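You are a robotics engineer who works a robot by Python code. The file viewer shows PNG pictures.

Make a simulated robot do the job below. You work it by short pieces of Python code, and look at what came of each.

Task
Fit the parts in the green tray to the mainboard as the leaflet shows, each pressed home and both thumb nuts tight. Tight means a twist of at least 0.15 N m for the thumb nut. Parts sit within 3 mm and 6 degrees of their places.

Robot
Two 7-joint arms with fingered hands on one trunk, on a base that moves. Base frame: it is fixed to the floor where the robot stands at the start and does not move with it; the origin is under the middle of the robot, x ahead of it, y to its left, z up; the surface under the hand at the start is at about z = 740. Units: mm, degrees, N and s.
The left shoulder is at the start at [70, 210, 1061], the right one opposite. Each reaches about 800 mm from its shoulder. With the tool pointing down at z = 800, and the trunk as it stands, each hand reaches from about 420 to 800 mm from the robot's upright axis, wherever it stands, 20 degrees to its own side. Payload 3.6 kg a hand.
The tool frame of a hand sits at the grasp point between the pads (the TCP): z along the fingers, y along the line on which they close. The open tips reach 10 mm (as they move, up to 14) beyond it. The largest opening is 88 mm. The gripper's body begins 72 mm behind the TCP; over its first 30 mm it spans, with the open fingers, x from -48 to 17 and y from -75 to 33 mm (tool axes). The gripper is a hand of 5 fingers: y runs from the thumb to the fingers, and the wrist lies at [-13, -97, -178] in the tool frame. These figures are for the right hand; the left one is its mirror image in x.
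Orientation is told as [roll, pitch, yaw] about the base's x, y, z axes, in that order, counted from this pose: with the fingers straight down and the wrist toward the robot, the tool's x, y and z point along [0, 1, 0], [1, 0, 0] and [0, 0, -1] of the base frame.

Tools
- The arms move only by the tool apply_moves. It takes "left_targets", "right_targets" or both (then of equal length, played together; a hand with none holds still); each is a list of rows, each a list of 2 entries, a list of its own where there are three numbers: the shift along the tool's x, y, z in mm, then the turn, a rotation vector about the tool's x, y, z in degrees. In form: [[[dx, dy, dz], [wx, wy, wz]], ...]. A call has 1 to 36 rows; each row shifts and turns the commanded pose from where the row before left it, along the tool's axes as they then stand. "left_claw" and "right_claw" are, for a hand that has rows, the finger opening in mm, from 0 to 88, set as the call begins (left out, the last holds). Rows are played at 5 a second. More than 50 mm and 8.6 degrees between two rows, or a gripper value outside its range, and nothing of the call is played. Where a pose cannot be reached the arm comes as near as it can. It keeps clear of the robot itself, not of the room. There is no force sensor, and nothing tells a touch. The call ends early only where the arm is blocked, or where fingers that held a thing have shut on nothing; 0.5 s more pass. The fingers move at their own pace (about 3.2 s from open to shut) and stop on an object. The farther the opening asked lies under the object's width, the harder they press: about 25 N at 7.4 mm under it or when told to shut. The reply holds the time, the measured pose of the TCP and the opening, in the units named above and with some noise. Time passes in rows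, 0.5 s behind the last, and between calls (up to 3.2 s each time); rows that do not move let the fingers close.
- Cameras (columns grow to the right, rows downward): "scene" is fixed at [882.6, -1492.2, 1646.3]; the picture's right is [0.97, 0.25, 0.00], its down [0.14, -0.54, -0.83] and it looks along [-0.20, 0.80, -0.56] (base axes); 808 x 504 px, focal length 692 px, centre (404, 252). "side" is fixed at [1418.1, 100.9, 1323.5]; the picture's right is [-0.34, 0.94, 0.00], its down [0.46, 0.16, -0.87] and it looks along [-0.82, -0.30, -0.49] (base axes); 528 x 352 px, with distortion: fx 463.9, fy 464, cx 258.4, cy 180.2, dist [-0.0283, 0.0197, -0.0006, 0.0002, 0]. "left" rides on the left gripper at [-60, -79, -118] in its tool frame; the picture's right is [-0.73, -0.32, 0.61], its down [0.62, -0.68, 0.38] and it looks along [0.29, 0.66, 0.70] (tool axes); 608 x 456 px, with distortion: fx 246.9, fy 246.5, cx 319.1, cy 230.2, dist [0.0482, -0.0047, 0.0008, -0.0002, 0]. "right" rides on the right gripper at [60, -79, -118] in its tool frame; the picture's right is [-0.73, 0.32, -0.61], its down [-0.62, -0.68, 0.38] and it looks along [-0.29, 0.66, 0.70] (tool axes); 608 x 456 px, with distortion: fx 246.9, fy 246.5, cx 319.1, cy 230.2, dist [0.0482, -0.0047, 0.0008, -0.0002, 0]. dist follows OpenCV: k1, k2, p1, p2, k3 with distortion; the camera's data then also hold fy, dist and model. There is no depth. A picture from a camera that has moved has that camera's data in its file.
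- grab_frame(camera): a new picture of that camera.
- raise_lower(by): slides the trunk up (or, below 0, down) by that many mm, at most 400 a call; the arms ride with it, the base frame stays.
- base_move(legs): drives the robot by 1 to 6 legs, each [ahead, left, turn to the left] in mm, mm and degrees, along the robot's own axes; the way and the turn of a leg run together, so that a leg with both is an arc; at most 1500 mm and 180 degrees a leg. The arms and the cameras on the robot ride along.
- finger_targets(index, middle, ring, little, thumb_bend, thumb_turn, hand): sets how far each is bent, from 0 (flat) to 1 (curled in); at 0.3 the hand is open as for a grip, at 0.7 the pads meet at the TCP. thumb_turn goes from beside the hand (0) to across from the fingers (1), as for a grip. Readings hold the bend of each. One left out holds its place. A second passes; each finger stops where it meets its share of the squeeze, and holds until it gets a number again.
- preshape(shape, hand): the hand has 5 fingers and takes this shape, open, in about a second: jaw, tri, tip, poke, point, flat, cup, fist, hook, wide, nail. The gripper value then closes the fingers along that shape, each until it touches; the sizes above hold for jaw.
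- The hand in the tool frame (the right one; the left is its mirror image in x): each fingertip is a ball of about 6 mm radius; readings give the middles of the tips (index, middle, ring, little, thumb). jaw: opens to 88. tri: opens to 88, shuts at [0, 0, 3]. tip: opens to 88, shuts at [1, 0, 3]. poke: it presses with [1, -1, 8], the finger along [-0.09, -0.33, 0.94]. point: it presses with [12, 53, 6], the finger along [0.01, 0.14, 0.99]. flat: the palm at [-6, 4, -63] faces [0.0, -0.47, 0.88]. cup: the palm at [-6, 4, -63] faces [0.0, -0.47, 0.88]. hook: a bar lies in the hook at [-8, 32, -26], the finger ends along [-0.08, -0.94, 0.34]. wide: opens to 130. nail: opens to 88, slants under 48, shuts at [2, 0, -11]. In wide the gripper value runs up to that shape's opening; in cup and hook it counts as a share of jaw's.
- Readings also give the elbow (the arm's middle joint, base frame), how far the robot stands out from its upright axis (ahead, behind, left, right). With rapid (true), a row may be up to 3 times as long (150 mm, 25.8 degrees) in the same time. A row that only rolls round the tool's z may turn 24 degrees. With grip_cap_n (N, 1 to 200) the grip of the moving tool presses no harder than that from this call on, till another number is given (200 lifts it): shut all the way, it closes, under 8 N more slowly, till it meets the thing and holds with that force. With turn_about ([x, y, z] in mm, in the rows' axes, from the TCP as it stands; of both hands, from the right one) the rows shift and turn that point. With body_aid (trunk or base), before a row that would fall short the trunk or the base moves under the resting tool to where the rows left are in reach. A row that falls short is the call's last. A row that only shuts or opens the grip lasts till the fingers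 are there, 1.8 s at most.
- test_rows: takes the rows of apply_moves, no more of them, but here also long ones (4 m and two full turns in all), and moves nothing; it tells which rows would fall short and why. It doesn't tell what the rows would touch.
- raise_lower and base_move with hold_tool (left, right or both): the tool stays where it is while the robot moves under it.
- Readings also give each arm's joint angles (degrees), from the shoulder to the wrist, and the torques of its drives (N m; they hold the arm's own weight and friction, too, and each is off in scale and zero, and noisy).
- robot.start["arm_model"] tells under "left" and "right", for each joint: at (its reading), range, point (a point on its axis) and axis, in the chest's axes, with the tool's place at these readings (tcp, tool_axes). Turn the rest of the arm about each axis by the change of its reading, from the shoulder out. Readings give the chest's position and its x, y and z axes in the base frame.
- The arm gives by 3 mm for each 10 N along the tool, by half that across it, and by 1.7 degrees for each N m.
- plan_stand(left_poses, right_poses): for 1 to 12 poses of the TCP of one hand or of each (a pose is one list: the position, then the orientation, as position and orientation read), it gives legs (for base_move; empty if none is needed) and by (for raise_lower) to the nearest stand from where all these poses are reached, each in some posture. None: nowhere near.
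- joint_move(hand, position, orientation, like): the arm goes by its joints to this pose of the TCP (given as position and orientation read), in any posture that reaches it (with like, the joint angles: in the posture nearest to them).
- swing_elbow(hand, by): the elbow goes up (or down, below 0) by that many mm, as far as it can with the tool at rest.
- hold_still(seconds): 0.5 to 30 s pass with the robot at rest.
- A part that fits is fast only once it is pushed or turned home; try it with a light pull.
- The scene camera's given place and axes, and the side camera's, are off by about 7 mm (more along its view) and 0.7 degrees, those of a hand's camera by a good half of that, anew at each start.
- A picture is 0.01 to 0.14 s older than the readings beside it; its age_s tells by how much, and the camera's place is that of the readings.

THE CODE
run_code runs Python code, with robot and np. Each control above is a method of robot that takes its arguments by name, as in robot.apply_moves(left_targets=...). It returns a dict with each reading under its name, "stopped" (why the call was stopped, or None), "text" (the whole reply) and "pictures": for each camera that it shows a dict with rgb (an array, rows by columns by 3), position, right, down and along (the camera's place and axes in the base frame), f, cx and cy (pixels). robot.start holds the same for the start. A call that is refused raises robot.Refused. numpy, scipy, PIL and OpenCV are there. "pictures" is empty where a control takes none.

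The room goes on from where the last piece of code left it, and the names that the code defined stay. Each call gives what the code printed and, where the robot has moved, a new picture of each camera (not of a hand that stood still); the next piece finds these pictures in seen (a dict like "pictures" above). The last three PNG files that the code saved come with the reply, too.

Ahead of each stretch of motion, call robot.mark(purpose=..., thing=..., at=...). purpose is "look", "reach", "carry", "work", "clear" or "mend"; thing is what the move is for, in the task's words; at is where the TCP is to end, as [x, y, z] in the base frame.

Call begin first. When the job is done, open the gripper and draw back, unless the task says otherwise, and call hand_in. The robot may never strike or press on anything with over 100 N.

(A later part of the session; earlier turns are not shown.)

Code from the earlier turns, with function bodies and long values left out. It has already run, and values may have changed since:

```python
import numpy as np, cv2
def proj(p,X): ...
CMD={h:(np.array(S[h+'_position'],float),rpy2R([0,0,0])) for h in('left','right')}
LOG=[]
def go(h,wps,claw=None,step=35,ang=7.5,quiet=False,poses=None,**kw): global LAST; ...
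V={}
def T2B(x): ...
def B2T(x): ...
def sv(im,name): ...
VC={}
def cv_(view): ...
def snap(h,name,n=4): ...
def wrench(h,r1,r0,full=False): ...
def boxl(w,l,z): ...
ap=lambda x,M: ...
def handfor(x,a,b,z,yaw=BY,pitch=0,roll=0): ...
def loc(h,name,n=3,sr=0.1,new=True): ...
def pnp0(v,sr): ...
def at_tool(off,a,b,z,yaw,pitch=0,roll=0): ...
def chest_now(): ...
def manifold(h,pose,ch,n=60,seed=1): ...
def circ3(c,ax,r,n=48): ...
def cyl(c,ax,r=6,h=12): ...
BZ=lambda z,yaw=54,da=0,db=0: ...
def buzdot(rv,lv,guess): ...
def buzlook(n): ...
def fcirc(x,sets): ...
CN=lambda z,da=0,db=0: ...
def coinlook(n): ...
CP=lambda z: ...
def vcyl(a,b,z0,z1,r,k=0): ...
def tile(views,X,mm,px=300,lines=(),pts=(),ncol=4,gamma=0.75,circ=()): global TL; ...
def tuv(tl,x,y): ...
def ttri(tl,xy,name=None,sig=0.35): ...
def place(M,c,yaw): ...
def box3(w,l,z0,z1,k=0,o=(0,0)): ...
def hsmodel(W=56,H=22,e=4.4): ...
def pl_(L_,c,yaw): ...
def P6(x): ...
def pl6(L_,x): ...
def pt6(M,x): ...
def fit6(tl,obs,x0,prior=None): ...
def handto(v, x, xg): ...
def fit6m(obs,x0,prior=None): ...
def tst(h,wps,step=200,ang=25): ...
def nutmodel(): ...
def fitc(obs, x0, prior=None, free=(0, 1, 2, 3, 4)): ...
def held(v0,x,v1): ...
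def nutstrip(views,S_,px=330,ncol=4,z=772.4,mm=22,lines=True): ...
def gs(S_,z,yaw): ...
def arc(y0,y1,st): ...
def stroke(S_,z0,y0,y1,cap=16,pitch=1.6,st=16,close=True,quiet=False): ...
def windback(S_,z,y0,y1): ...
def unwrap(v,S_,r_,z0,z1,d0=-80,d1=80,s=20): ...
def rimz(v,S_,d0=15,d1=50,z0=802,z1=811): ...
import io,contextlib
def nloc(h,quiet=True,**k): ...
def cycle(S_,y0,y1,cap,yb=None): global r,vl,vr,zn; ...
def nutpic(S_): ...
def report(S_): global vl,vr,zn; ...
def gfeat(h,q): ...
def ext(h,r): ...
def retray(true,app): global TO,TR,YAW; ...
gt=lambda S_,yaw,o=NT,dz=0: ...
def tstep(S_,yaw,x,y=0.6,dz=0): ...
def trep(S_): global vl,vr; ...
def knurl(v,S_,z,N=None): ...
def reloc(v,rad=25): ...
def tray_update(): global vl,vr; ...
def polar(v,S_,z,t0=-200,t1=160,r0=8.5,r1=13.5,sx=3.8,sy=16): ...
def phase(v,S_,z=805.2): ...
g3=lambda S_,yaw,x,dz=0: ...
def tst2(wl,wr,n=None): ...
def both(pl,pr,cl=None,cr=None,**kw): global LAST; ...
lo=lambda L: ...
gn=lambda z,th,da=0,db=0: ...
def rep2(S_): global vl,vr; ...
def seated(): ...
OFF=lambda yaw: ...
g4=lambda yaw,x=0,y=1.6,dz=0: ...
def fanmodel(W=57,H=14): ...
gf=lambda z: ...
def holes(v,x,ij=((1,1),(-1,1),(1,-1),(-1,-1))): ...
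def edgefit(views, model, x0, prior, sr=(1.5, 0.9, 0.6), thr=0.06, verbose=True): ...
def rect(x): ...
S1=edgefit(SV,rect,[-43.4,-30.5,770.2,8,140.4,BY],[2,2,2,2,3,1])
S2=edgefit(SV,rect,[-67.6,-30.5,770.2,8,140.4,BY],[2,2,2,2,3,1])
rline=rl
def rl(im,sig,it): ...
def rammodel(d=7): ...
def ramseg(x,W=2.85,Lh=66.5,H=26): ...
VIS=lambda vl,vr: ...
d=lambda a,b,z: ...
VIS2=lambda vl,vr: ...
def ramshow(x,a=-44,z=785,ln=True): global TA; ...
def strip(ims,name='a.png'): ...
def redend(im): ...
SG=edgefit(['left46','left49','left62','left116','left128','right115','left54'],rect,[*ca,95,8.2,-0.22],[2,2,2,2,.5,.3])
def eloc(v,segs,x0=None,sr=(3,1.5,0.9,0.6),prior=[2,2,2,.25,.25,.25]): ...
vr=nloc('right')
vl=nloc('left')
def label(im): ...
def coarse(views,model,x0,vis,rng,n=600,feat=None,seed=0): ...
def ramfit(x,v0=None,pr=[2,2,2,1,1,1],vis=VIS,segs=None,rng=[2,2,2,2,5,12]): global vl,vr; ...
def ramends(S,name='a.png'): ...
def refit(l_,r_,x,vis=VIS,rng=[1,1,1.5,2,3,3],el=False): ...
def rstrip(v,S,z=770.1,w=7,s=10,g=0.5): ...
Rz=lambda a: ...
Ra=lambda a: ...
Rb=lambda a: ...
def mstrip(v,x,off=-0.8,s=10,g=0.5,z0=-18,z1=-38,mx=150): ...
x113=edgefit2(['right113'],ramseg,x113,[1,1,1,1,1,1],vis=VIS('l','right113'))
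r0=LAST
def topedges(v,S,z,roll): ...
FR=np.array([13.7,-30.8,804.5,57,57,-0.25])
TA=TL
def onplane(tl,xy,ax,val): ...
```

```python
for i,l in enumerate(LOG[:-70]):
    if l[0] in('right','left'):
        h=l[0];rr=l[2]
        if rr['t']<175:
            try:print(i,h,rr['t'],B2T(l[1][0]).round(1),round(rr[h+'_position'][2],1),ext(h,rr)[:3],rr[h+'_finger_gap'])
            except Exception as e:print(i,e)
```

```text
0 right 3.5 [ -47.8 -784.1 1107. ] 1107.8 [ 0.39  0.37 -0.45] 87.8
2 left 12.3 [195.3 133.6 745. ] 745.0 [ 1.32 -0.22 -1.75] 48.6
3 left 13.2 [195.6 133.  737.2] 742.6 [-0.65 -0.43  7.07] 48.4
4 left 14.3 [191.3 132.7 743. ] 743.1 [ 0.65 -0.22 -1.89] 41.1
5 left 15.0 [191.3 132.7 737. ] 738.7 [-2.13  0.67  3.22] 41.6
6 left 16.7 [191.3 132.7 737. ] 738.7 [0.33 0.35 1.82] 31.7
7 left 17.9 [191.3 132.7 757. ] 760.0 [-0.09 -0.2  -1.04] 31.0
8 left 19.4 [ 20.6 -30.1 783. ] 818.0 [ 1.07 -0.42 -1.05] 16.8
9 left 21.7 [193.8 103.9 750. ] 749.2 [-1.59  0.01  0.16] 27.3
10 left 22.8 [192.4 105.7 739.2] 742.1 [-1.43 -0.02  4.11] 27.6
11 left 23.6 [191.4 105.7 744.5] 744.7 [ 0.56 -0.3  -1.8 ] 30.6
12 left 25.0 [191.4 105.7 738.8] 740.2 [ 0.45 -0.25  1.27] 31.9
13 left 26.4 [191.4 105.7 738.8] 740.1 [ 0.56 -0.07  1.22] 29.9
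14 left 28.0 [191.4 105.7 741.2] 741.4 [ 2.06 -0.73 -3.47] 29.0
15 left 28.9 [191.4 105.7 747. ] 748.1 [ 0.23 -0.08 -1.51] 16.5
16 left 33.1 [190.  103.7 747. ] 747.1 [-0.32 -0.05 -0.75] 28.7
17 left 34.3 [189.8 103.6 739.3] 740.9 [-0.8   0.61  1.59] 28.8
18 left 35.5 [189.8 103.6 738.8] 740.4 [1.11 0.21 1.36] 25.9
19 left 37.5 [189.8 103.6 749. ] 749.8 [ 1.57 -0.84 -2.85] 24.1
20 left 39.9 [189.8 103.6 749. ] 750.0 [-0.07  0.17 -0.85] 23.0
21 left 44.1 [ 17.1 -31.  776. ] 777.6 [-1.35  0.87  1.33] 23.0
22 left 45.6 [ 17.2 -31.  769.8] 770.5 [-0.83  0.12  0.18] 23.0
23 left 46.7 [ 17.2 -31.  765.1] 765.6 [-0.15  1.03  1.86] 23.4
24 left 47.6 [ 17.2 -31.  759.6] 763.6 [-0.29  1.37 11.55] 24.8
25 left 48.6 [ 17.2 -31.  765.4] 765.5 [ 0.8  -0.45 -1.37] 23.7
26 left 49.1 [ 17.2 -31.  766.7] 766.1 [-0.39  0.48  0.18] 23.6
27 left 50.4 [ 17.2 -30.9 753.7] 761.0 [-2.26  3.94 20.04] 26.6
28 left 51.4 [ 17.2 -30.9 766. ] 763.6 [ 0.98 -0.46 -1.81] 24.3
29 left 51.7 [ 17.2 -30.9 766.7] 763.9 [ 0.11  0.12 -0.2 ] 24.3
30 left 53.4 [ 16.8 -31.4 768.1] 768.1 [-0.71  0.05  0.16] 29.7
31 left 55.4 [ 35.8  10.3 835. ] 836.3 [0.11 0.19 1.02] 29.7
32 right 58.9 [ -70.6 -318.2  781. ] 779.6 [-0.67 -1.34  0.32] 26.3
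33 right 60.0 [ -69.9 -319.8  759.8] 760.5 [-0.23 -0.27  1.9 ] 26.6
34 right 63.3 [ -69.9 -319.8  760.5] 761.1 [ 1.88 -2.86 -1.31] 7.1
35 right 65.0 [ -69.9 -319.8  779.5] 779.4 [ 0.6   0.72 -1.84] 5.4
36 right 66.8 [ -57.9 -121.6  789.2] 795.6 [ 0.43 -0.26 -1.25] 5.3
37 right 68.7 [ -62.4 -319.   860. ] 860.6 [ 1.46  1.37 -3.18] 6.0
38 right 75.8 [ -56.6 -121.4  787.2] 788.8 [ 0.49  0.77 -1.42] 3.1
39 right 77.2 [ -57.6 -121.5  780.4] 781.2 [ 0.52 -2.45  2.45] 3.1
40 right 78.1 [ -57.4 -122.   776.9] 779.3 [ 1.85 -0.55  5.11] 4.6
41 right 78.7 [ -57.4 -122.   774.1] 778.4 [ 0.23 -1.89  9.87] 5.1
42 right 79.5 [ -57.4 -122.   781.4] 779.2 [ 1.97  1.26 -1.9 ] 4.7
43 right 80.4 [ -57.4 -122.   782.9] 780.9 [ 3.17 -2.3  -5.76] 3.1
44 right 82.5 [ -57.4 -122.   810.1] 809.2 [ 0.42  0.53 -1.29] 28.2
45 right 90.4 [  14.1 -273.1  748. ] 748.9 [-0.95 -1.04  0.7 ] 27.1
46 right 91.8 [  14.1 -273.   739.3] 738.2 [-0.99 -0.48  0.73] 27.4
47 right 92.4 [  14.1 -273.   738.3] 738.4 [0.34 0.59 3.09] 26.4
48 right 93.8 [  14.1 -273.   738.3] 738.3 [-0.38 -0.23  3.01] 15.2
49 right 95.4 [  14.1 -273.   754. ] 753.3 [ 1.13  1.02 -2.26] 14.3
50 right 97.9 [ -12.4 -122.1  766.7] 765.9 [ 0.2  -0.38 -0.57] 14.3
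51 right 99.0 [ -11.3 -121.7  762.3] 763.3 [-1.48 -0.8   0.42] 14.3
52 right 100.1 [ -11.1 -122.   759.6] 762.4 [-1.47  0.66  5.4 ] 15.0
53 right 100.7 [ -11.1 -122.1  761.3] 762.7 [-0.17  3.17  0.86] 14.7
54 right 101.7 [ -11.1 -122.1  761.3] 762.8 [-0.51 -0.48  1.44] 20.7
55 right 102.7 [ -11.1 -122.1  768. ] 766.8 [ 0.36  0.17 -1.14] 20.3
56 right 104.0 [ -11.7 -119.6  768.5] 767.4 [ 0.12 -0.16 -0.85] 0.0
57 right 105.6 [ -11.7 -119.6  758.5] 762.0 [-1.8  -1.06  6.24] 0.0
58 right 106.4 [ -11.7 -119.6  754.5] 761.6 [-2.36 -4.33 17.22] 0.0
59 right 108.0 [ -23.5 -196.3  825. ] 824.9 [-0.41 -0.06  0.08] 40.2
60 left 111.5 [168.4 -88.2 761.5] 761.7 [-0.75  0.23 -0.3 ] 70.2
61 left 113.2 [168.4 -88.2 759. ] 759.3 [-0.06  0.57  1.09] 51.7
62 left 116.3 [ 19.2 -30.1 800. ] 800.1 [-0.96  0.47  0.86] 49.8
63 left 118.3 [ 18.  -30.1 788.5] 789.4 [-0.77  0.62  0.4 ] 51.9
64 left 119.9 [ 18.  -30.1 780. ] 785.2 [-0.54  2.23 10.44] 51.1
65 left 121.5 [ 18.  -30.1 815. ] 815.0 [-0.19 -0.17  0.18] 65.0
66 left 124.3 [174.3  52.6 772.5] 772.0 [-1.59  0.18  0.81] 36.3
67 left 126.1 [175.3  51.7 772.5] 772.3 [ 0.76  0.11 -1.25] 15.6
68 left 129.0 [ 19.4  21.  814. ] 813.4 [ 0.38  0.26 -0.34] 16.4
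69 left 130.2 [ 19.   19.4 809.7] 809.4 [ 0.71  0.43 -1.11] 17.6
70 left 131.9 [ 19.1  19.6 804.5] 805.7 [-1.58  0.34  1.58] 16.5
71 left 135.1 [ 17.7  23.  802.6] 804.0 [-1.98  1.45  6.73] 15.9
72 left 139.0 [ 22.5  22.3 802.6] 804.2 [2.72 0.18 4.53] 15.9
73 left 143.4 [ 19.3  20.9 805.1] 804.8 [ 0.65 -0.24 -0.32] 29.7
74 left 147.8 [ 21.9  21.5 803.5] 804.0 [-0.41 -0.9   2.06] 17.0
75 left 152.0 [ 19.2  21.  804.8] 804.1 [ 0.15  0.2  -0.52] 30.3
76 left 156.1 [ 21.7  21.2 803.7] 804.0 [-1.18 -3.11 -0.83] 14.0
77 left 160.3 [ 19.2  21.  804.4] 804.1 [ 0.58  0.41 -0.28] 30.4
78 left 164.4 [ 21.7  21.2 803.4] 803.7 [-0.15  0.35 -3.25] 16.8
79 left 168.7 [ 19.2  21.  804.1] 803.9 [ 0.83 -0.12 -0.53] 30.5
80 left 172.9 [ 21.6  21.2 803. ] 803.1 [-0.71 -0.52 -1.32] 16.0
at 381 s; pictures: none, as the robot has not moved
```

```python
v0=vr;p,R=CMD['right']
ps=[(p+d(-0.2,0,-0.7),Rb(-1.5)@R),(p+d(-0.4,0,-1.5),Rb(-3)@R),(p+d(-0.6,-0.1,-2.5),Ra(0.5)@Rb(-4)@R)]+[(p+d(-0.8,-0.2,-z),Ra(0.8)@Rb(-5)@R) for z in(4,5.5,7,8.5,10)]
robot.mark(purpose='work',thing='first memory module',at=[float(x) for x in ps[-1][0]])
r=go('right',None,poses=ps,grip_cap_n=20)
print(wrench('right',r,r0).round(1),ext('right',r))
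xm=ramfit(np.r_[-44,-30,799.5,0,0,0],rng=[2,2,3,3,3,3])
ramends(S1,'b.png')
sv(np.vstack([rstrip('right129',S1),rstrip('right132',S1),rstrip('rz',S1)]),'a.png')
sv(tile(['lz','rz'],[-30,-32,805],42,px=750,ncol=2,gamma=0.55,lines=[rline(FR,2)]),'c.png');TA=TL
```

```text
t 382.4 stopped None
right pos [512.7, 22.1, 793.1] ori [1.5, -8.5, -22.7] gap 0.9 | cmd [512.6  22.  783.8] [  1.6  -8.5 -22.4]
   q [106.6, -16.2, -119.8, 106.5, 58.2, -81.2, 136.7] tau [2.75, 1.75, -1.57, 0.89, 1.4, 1.33, -0.24]
   tips [[9.2, 3.8, 3.2], [-10.2, 5.0, 2.1], [-21.3, -2.7, -55.0], [-30.9, -5.4, -58.7], [-0.5, -7.8, 1.8]]
[-2.5 -0.7 24.7] [-2.48 -1.63 23.79 -0.    0.   -0.03]
right133 pnp n 4 rms px 0.07 | tool [-45.73 -29.15 793.99] cmd- [  1.26  -0.89 -10.17]
left147 pnp n 19 rms px 0.12 | tool [ 35.64 109.42 851.05] cmd- [ 1.96  0.37 -1.02]
right133 tool [-45.42 -29.18 793.4 ] cmd- [ 0.95 -0.86 -9.58] (821, 258.11, 257.71, 31.3)
coarse -5.81 [-45.65 -29.74 800.01  -0.72  -3.67   0.01]
edgefit [-45.66 -29.96 799.66  -0.26  -3.94   0.49   2.96  66.37  26.71] n 136 med px 0.25
  sd [0.06 0.11 0.09 0.1  0.27 0.05 0.03 0.09 0.2 ]
  ends [[-44.07, 36.22, 768.44], [-42.99, -96.37, 769.03]]
at 382 s; pictures: scene, right, side, b.png, a.png, c.png
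```

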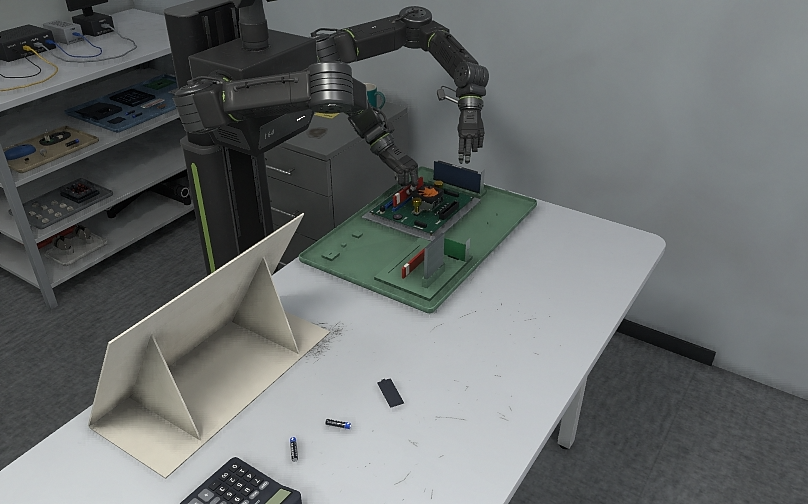

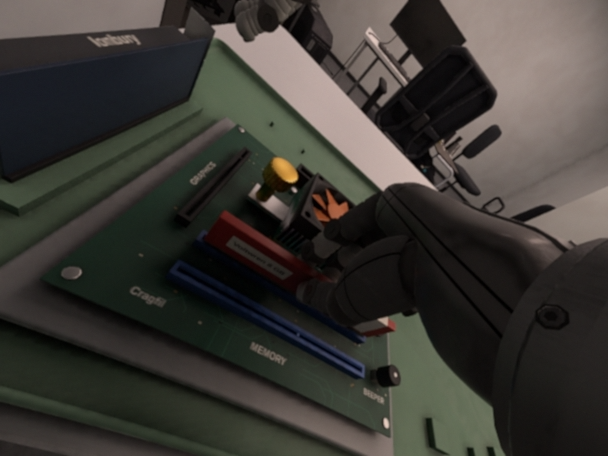

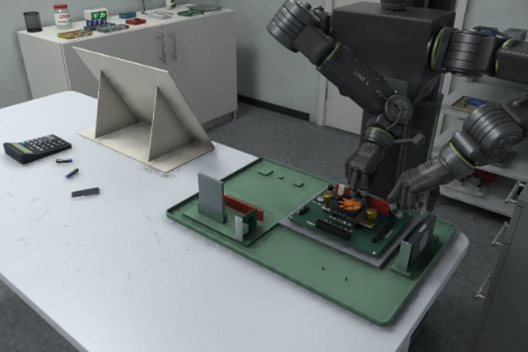

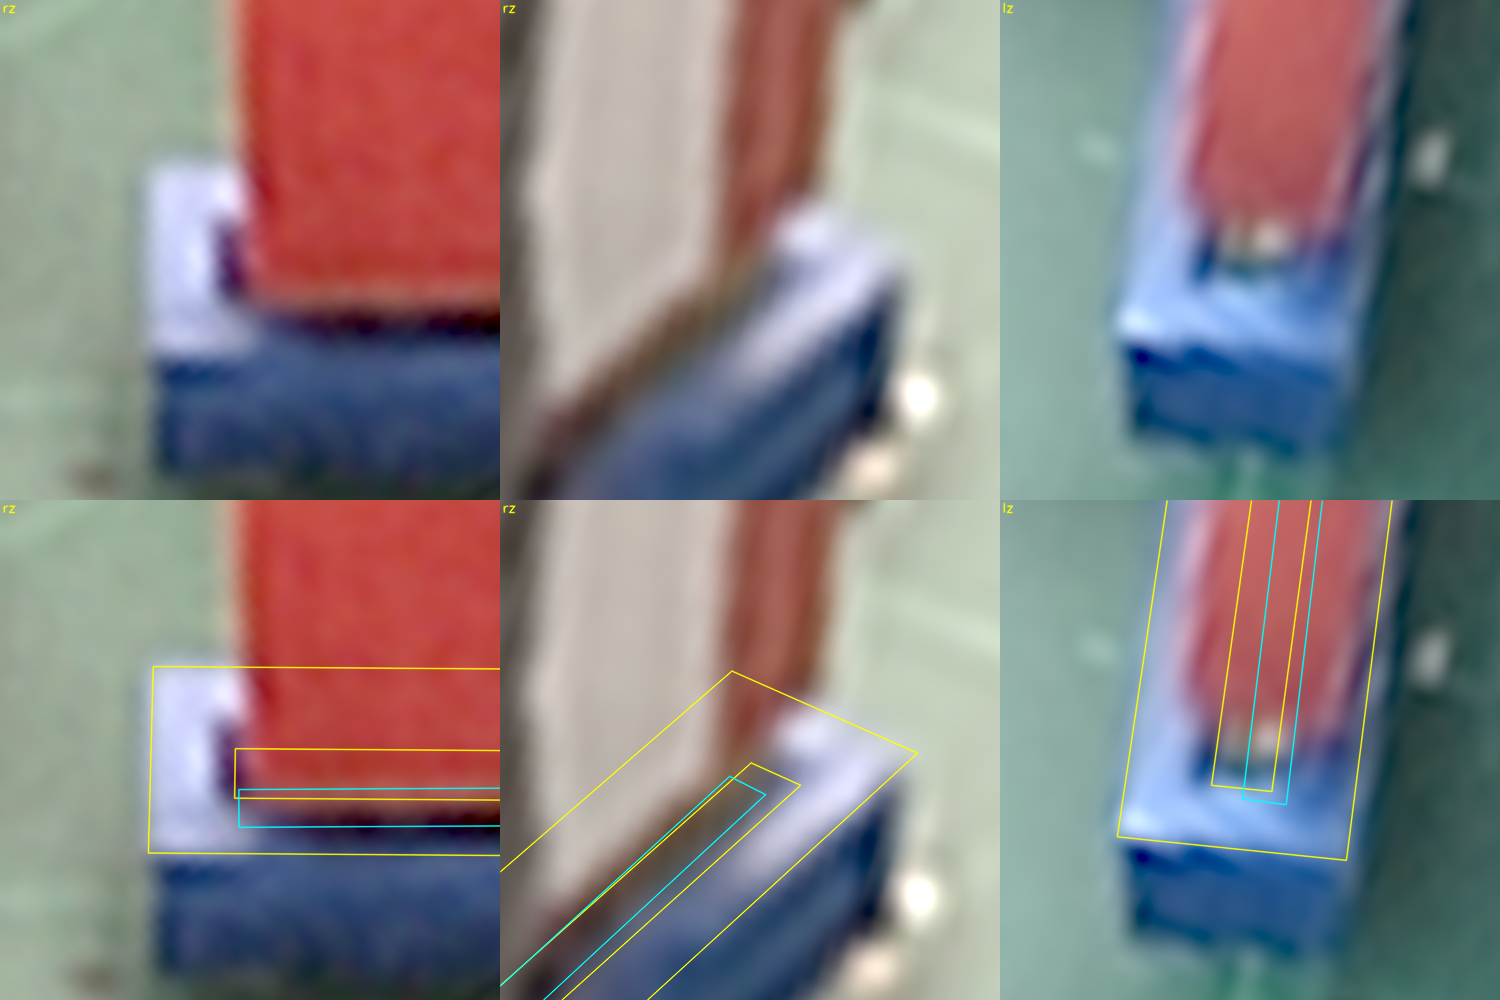

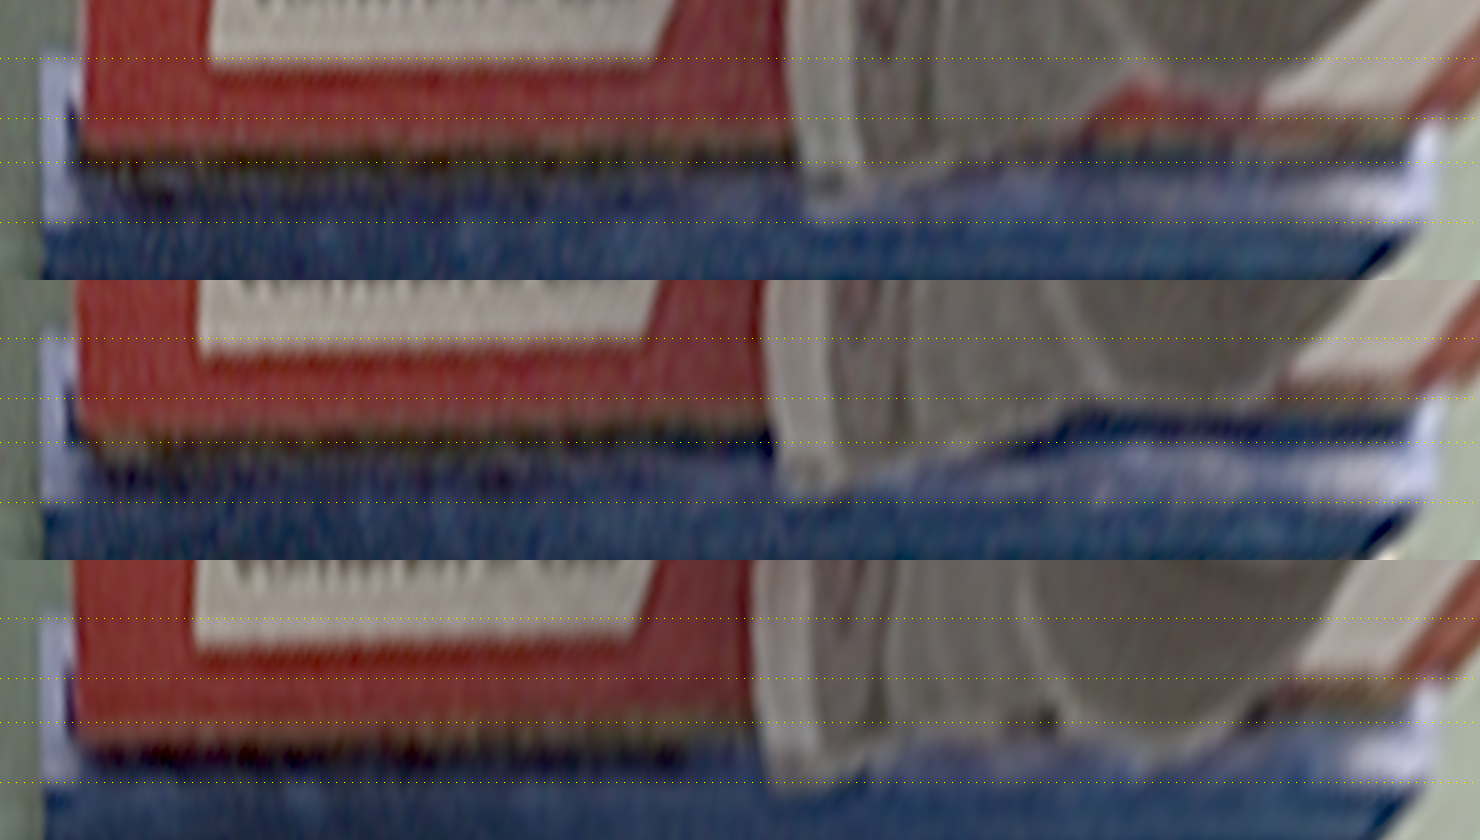

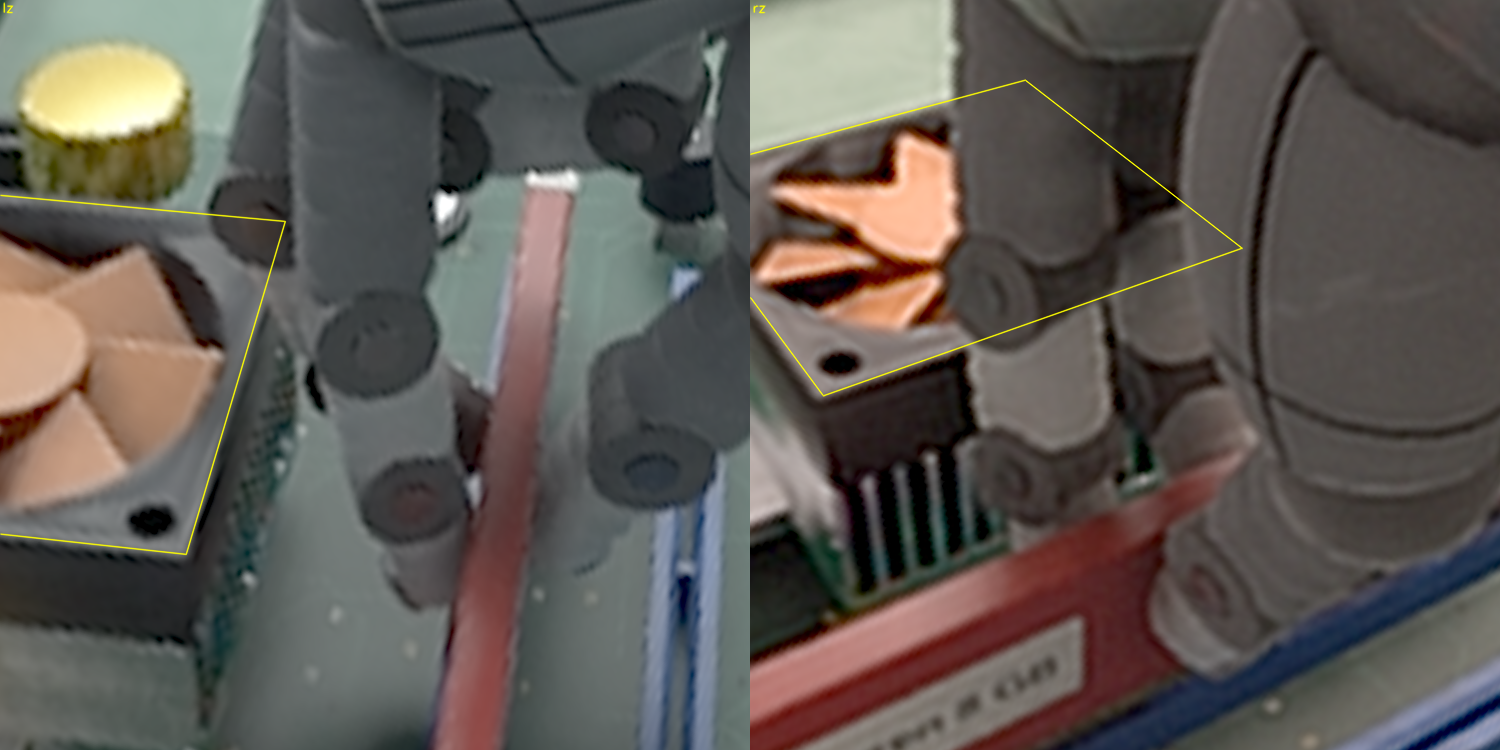

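```python
def ramseg(x,W=2.85,Lh=66.5,H=27,bw=(-45.3,-59.3)):
    if len(x)>6: W,Lh,H=x[6:9]
    if len(x)>9: bw=x[9:11]
    else: bw=BW
    S=[((W,Lh,0),(W,20,0)),((-W,Lh,0),(-W,20,0)),((W,Lh,0),(-W,Lh,0)),((W,Lh,0),(W,Lh,-H)),((-W,Lh,0),(-W,Lh,-H)),((W,Lh,-H),(-W,Lh,-H)),
       ((-W,Lh,-H),(-W,5,-H)),((-W,-50,-H),(-W,-Lh,-H)),((W,-15,0),(W,-44,0)),((-W,-15,0),(-W,-44,0)),((-W,-Lh,0),(-W,-Lh,-H)),((W,-Lh,0),(-W,-Lh,0)),((W,-55,0),(W,-Lh,0)),((-W,-48,0),(-W,-Lh,0)),
       ((W,bw[0],.15),(0,bw[0],.15)),((0,bw[0],.15),(-W,bw[0],.15)),((W,bw[1],.15),(-W,bw[1],.15)),((-W-.15,bw[1],-2),(-W-.15,bw[1],-22)),((-W-.15,bw[0],-2),(-W-.15,bw[0],-22))]
    return [tuple(pt6(s,x[:6])) for s in S]
BW=(-45.3,-59.3)
for v,x in[('right113',x113),('right121',np.array([-43.4,-29.6,803.9,-1,-1.1,-14.35])),('right114',np.array([-44.1,-32.75,806.25,1.1,4.2,0.98]))]:
    edgefit2([v],ramseg,np.r_[x,2.85,66.5,27,BW],[2,2,2,2,2,2,.1,.001,1,2,2],vis={v:[0,1,2,4,6,7,10,11,12,13,16,17,18]},sr=(1.5,1,0.7))
sv(np.vstack([mstrip('right113',x113,off=-2.9,z0=3,z1=-33,mx=200,g=0.8),mstrip('right121',np.array([-43.4,-29.6,803.9,-1,-1.1,-14.35]),off=-2.9,z0=3,z1=-33,mx=200,g=0.8)]),'a.png')
```

```text
edgefit [  82.89 -248.24  792.58    1.33    3.31    0.07    2.82   66.5    27.69
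  -45.33  -59.47] n 86 med px 0.08
  sd [0.26 0.11 0.36 0.36 0.39 0.26 0.04 0.   0.38 0.2  0.17]
edgefit [-42.38 -29.1  802.71  -2.3   -2.92 -15.57   2.84  66.5   28.91 -45.95
 -59.62] n 92 med px 0.13
  sd [0.28 0.13 0.3  0.34 0.46 0.26 0.04 0.   0.38 0.2  0.17]
edgefit [-42.2  -32.14 803.61  -1.91   1.31  -1.23   2.9   66.5   32.15 -46.63
 -60.02] n 90 med px 0.10
  sd [0.29 0.12 0.4  0.42 0.4  0.27 0.04 0.   0.47 0.2  0.16]
at 382 s; pictures: a.png
```

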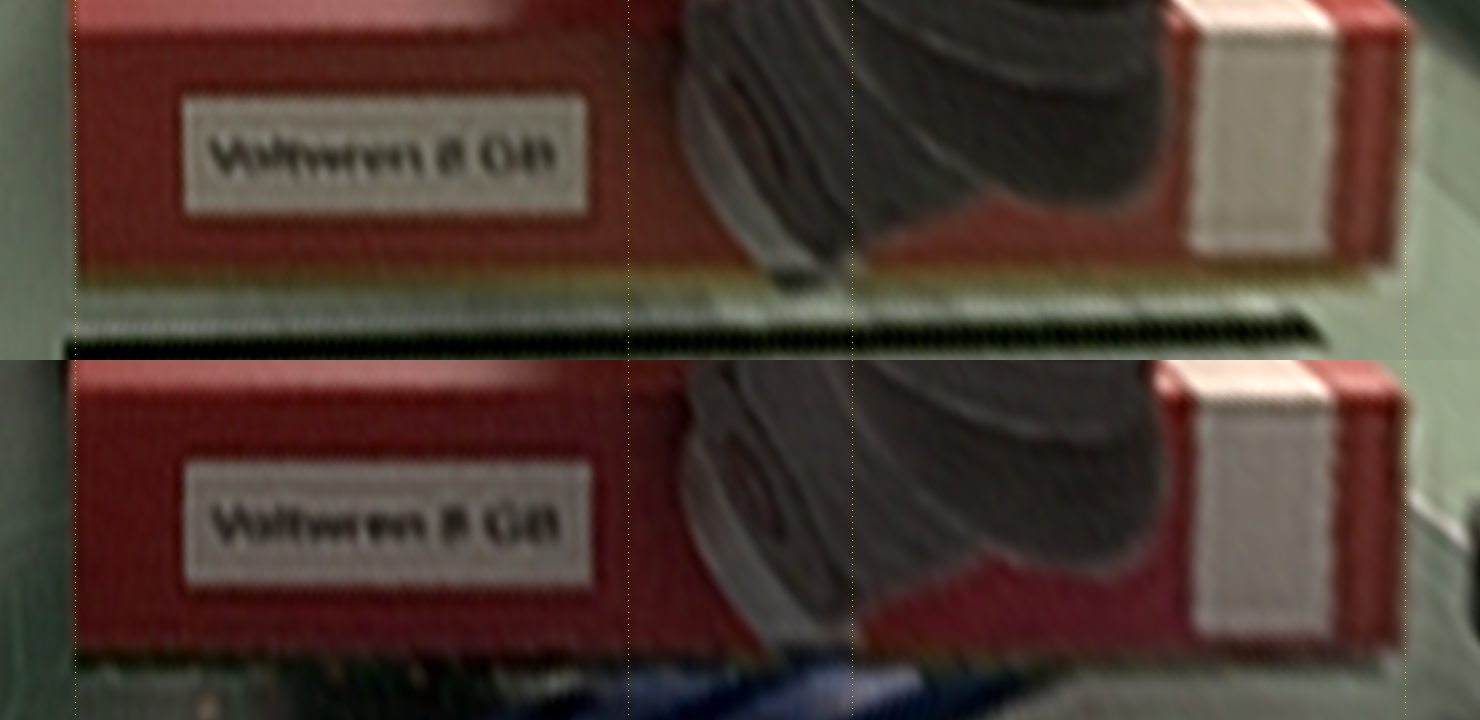

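```python
def ramseg(x,W=2.85,Lh=66.5,H=26):
    if len(x)>6: W,Lh,H=x[6:9]
    bw=(-45.5,-59.5);w=W+.1
    S=[((W,Lh,0),(W,20,0)),((-W,Lh,0),(-W,20,0)),((W,Lh,0),(-W,Lh,0)),((W,Lh,0),(W,Lh,-H)),((-W,Lh,0),(-W,Lh,-H)),((W,Lh,-H),(-W,Lh,-H)),
       ((-W,Lh,-H),(-W,5,-H)),((-W,-50,-H),(-W,-Lh,-H)),((W,-15,0),(W,-44,0)),((-W,-15,0),(-W,-44,0)),((-W,-Lh,0),(-W,-Lh,-H)),((W,-Lh,0),(-W,-Lh,0)),((W,-55,0),(W,-Lh,0)),((-W,-48,0),(-W,-Lh,0)),
       ((W,bw[0],.15),(0,bw[0],.15)),((0,bw[0],.15),(-W,bw[0],.15)),((W,bw[1],.15),(-W,bw[1],.15)),((-w,bw[1],-2),(-w,bw[1],-22)),((-w,bw[0],-2),(-w,bw[0],-22)),
       ((-w,55.5,-7),(-w,15.5,-7)),((-w,55.5,-19),(-w,15.5,-19)),((-w,55.5,-7),(-w,55.5,-19)),((-w,15.5,-7),(-w,15.5,-19))]
    return [tuple(pt6(s,x[:6])) for s in S]
VIS=lambda vl,vr:{vl:[0,2,2,3,5,8,14,15],vr:[0,1,2,4,6,10,11,13,16,17,19,20,21,22]}
def refit(l_,r_,x,vis=None):
    vis=vis or VIS
    x=edgefit2([l_,r_],ramseg,np.r_[x[:6],2.85,66.5,26],[2,2,2,2,2,2]+[.03,.05,.2],vis=vis(l_,r_),sr=(1.2,0.8,0.6),verbose=False)
    print(r_,x.round(2),'red bottom ends',pt6([[0,66.5,-26],[0,-66.5,-26]],x[:6]).round(2).tolist());return x[:6]
refit('left130','right116',[-43.4,-30,803,-0.3,1.2,12.1])
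refit('left141','right127',[-44.2,-30,802.5,-0.8,-1,-0.2])
refit('left142','right128',[-43.6,-30,802,-0.8,0,-0.2])
refit('left143','right129',[-44.4,-30,802,-0.8,-1.5,-0.2])
refit('left144','right130',[-45.2,-29.3,802.6,-2.1,-3,-0.2])
refit('left145','right131',[-43.9,-27.3,804.2,-5.5,-.6,0])
refit('left146','right132',[-43.8,-29.7,802.2,-1.5,-.4,-0.2])
xm=refit('left147','right133',[-45.8,-29.6,800.5,-1.6,-3.6,-0.2])
ramshow(xm)
```

```text
right116 [-43.9  -30.29 803.15  -0.09   2.65  11.89   2.85  66.52  27.11] red bottom ends [[-58.78, 34.49, 777.08], [-31.37, -95.65, 777.28]]
right127 [-43.83 -30.61 801.49   0.02  -0.4    0.18   2.87  66.49  26.13] red bottom ends [[-43.87, 35.9, 775.51], [-43.44, -97.1, 775.47]]
right128 [-43.28 -30.53 801.14   0.12   0.62   0.22   2.87  66.51  26.01] red bottom ends [[-43.82, 36.03, 775.29], [-43.31, -96.97, 775.0]]
right129 [-43.91 -30.61 800.85   0.02  -0.7    0.21   2.86  66.51  25.99] red bottom ends [[-43.84, 35.9, 774.87], [-43.35, -97.1, 774.83]]
right130 [-44.71 -29.91 801.3   -1.35  -2.02   0.18   2.86  66.52  25.96] red bottom ends [[-43.94, 35.97, 773.76], [-43.64, -97.0, 776.89]]
right131 [-44.13 -27.66 803.85  -5.54   0.47  -0.58   2.83  66.41  26.02] red bottom ends [[-43.75, 36.02, 771.55], [-44.99, -96.36, 784.4]]
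right132 [-44.1  -29.98 802.    -1.58   0.38  -0.68   2.85  66.47  25.78] red bottom ends [[-43.51, 35.77, 774.18], [-45.05, -97.17, 777.84]]
right133 [-45.95 -29.98 799.96  -1.11  -2.71  -0.44   2.85  66.48  26.35] red bottom ends [[-44.15, 35.99, 772.71], [-45.3, -96.98, 775.27]]
at 382 s; pictures: b.png
```

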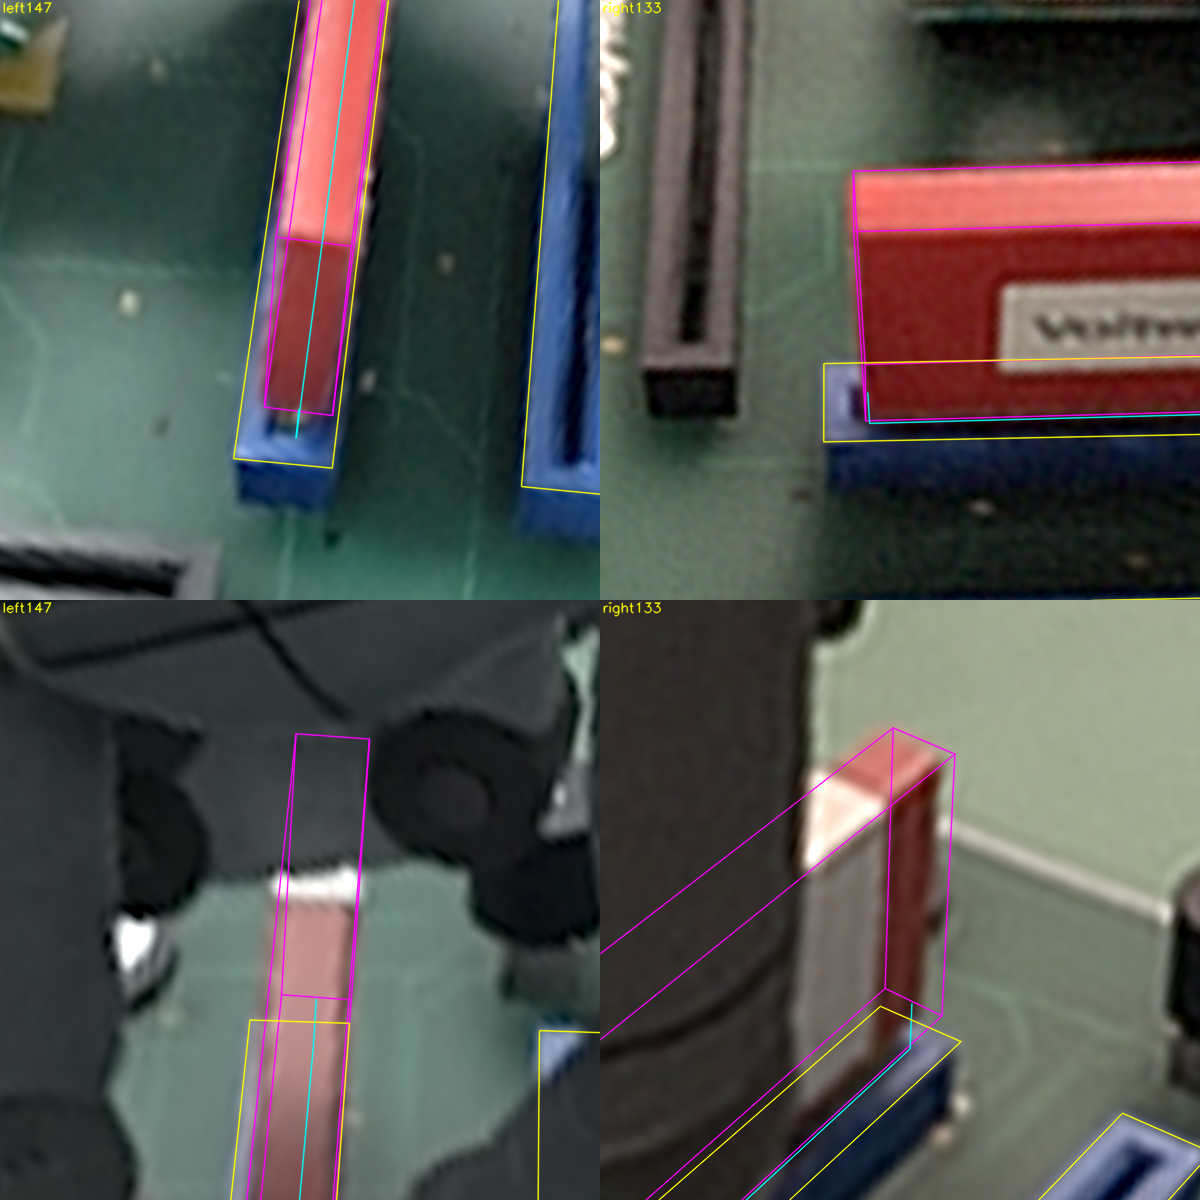

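```python
v0=vr;p,R=CMD['right']
ps=[(p+d(0.2*k,-0.1*k,-1.4*k),Ra(0.5*k)@Rb(-0.6*k)@R) for k in(1,2,3,4)]
tst('right',[ps[-1]])
robot.mark(purpose='work',thing='first memory module',at=[float(x) for x in ps[-1][0]])
r=go('right',None,poses=ps,grip_cap_n=25)
print(wrench('right',r,r0).round(1),ext('right',r))
def ramfit(x,v0=None,pr=[2,2,2,1,1,1],vis=None,segs=None,rng=[2,2,2,2,5,12]):
    global vl,vr
    vis=vis or VIS
    pv=vr;vr=nloc('right');vl=nloc('left')
    with contextlib.redirect_stdout(io.StringIO()) as f: eloc(vr,segs or rect(S2)+rect(SG),x0=VC.get(vr,VC[pv]),sr=(1.0,0.7) if vr in VC else (1.5,1.0,0.7),prior=[1,1,1,.15,.15,.15])
    print(f.getvalue().split('\n')[-2],label(V[vr]['raw']))
    if v0:x=held(v0,x[:6],vr);print('pred',x.round(2))
    x=coarse([vl,vr],ramseg,x[:6],vis(vl,vr),rng)
    return refit(vl,vr,x,vis)
xm=ramfit(np.r_[-45,-30,798.5,0,-2,0],rng=[2,2,2,2,3,2])
ramends(S1,'b.png')
sv(np.vstack([rstrip('right132',S1),rstrip('right133',S1),rstrip('rz',S1)]),'a.png')
sv(tile(['lz','rz'],[-30,-32,805],42,px=750,ncol=2,gamma=0.55,lines=[rline(FR,2)]),'c.png');TA=TL
```

```text
1 rows: every row is in reach
t 383.7 stopped None
right pos [514.0, 23.6, 791.0] ori [3.9, -11.1, -22.9] gap 1.7 | cmd [513.3  21.3 778.2] [  3.8 -10.8 -22.8]
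   q [106.5, -16.9, -121.7, 107.8, 54.5, -81.6, 141.4] tau [1.45, 0.51, -2.54, 2.11, 1.98, 2.16, -0.31]
   tips [[8.7, 6.9, 4.1], [-6.0, 8.6, 2.8], [-21.3, -2.7, -55.0], [-30.9, -5.4, -58.7], [0.9, -4.5, 1.2]]
[-1.6 -1.2 29.8] [-1.29 -2.19 28.67 -0.    0.01 -0.01]
right134 pnp n 5 rms px 0.06 | tool [-45.05 -29.32 790.48] cmd- [  1.38  -1.12 -12.26]
left148 pnp n 19 rms px 0.11 | tool [ 35.36 109.23 851.42] cmd- [ 2.24  0.56 -1.39]
right134 tool [-44.76 -29.39 790.09] cmd- [  1.09  -1.04 -11.87] (1064, 260.08, 254.32, 29.9)
coarse -7.24 [-40.25 -29.86 798.36  -0.83   5.29   0.41]
right134 [-40.02 -29.92 797.8   -0.53   6.14   0.62   2.97  66.49  26.33] red bottom ends [[-43.58, 36.3, 771.34], [-42.02, -96.69, 772.57]]
at 384 s; pictures: scene, right, side, b.png, a.png, c.png
```

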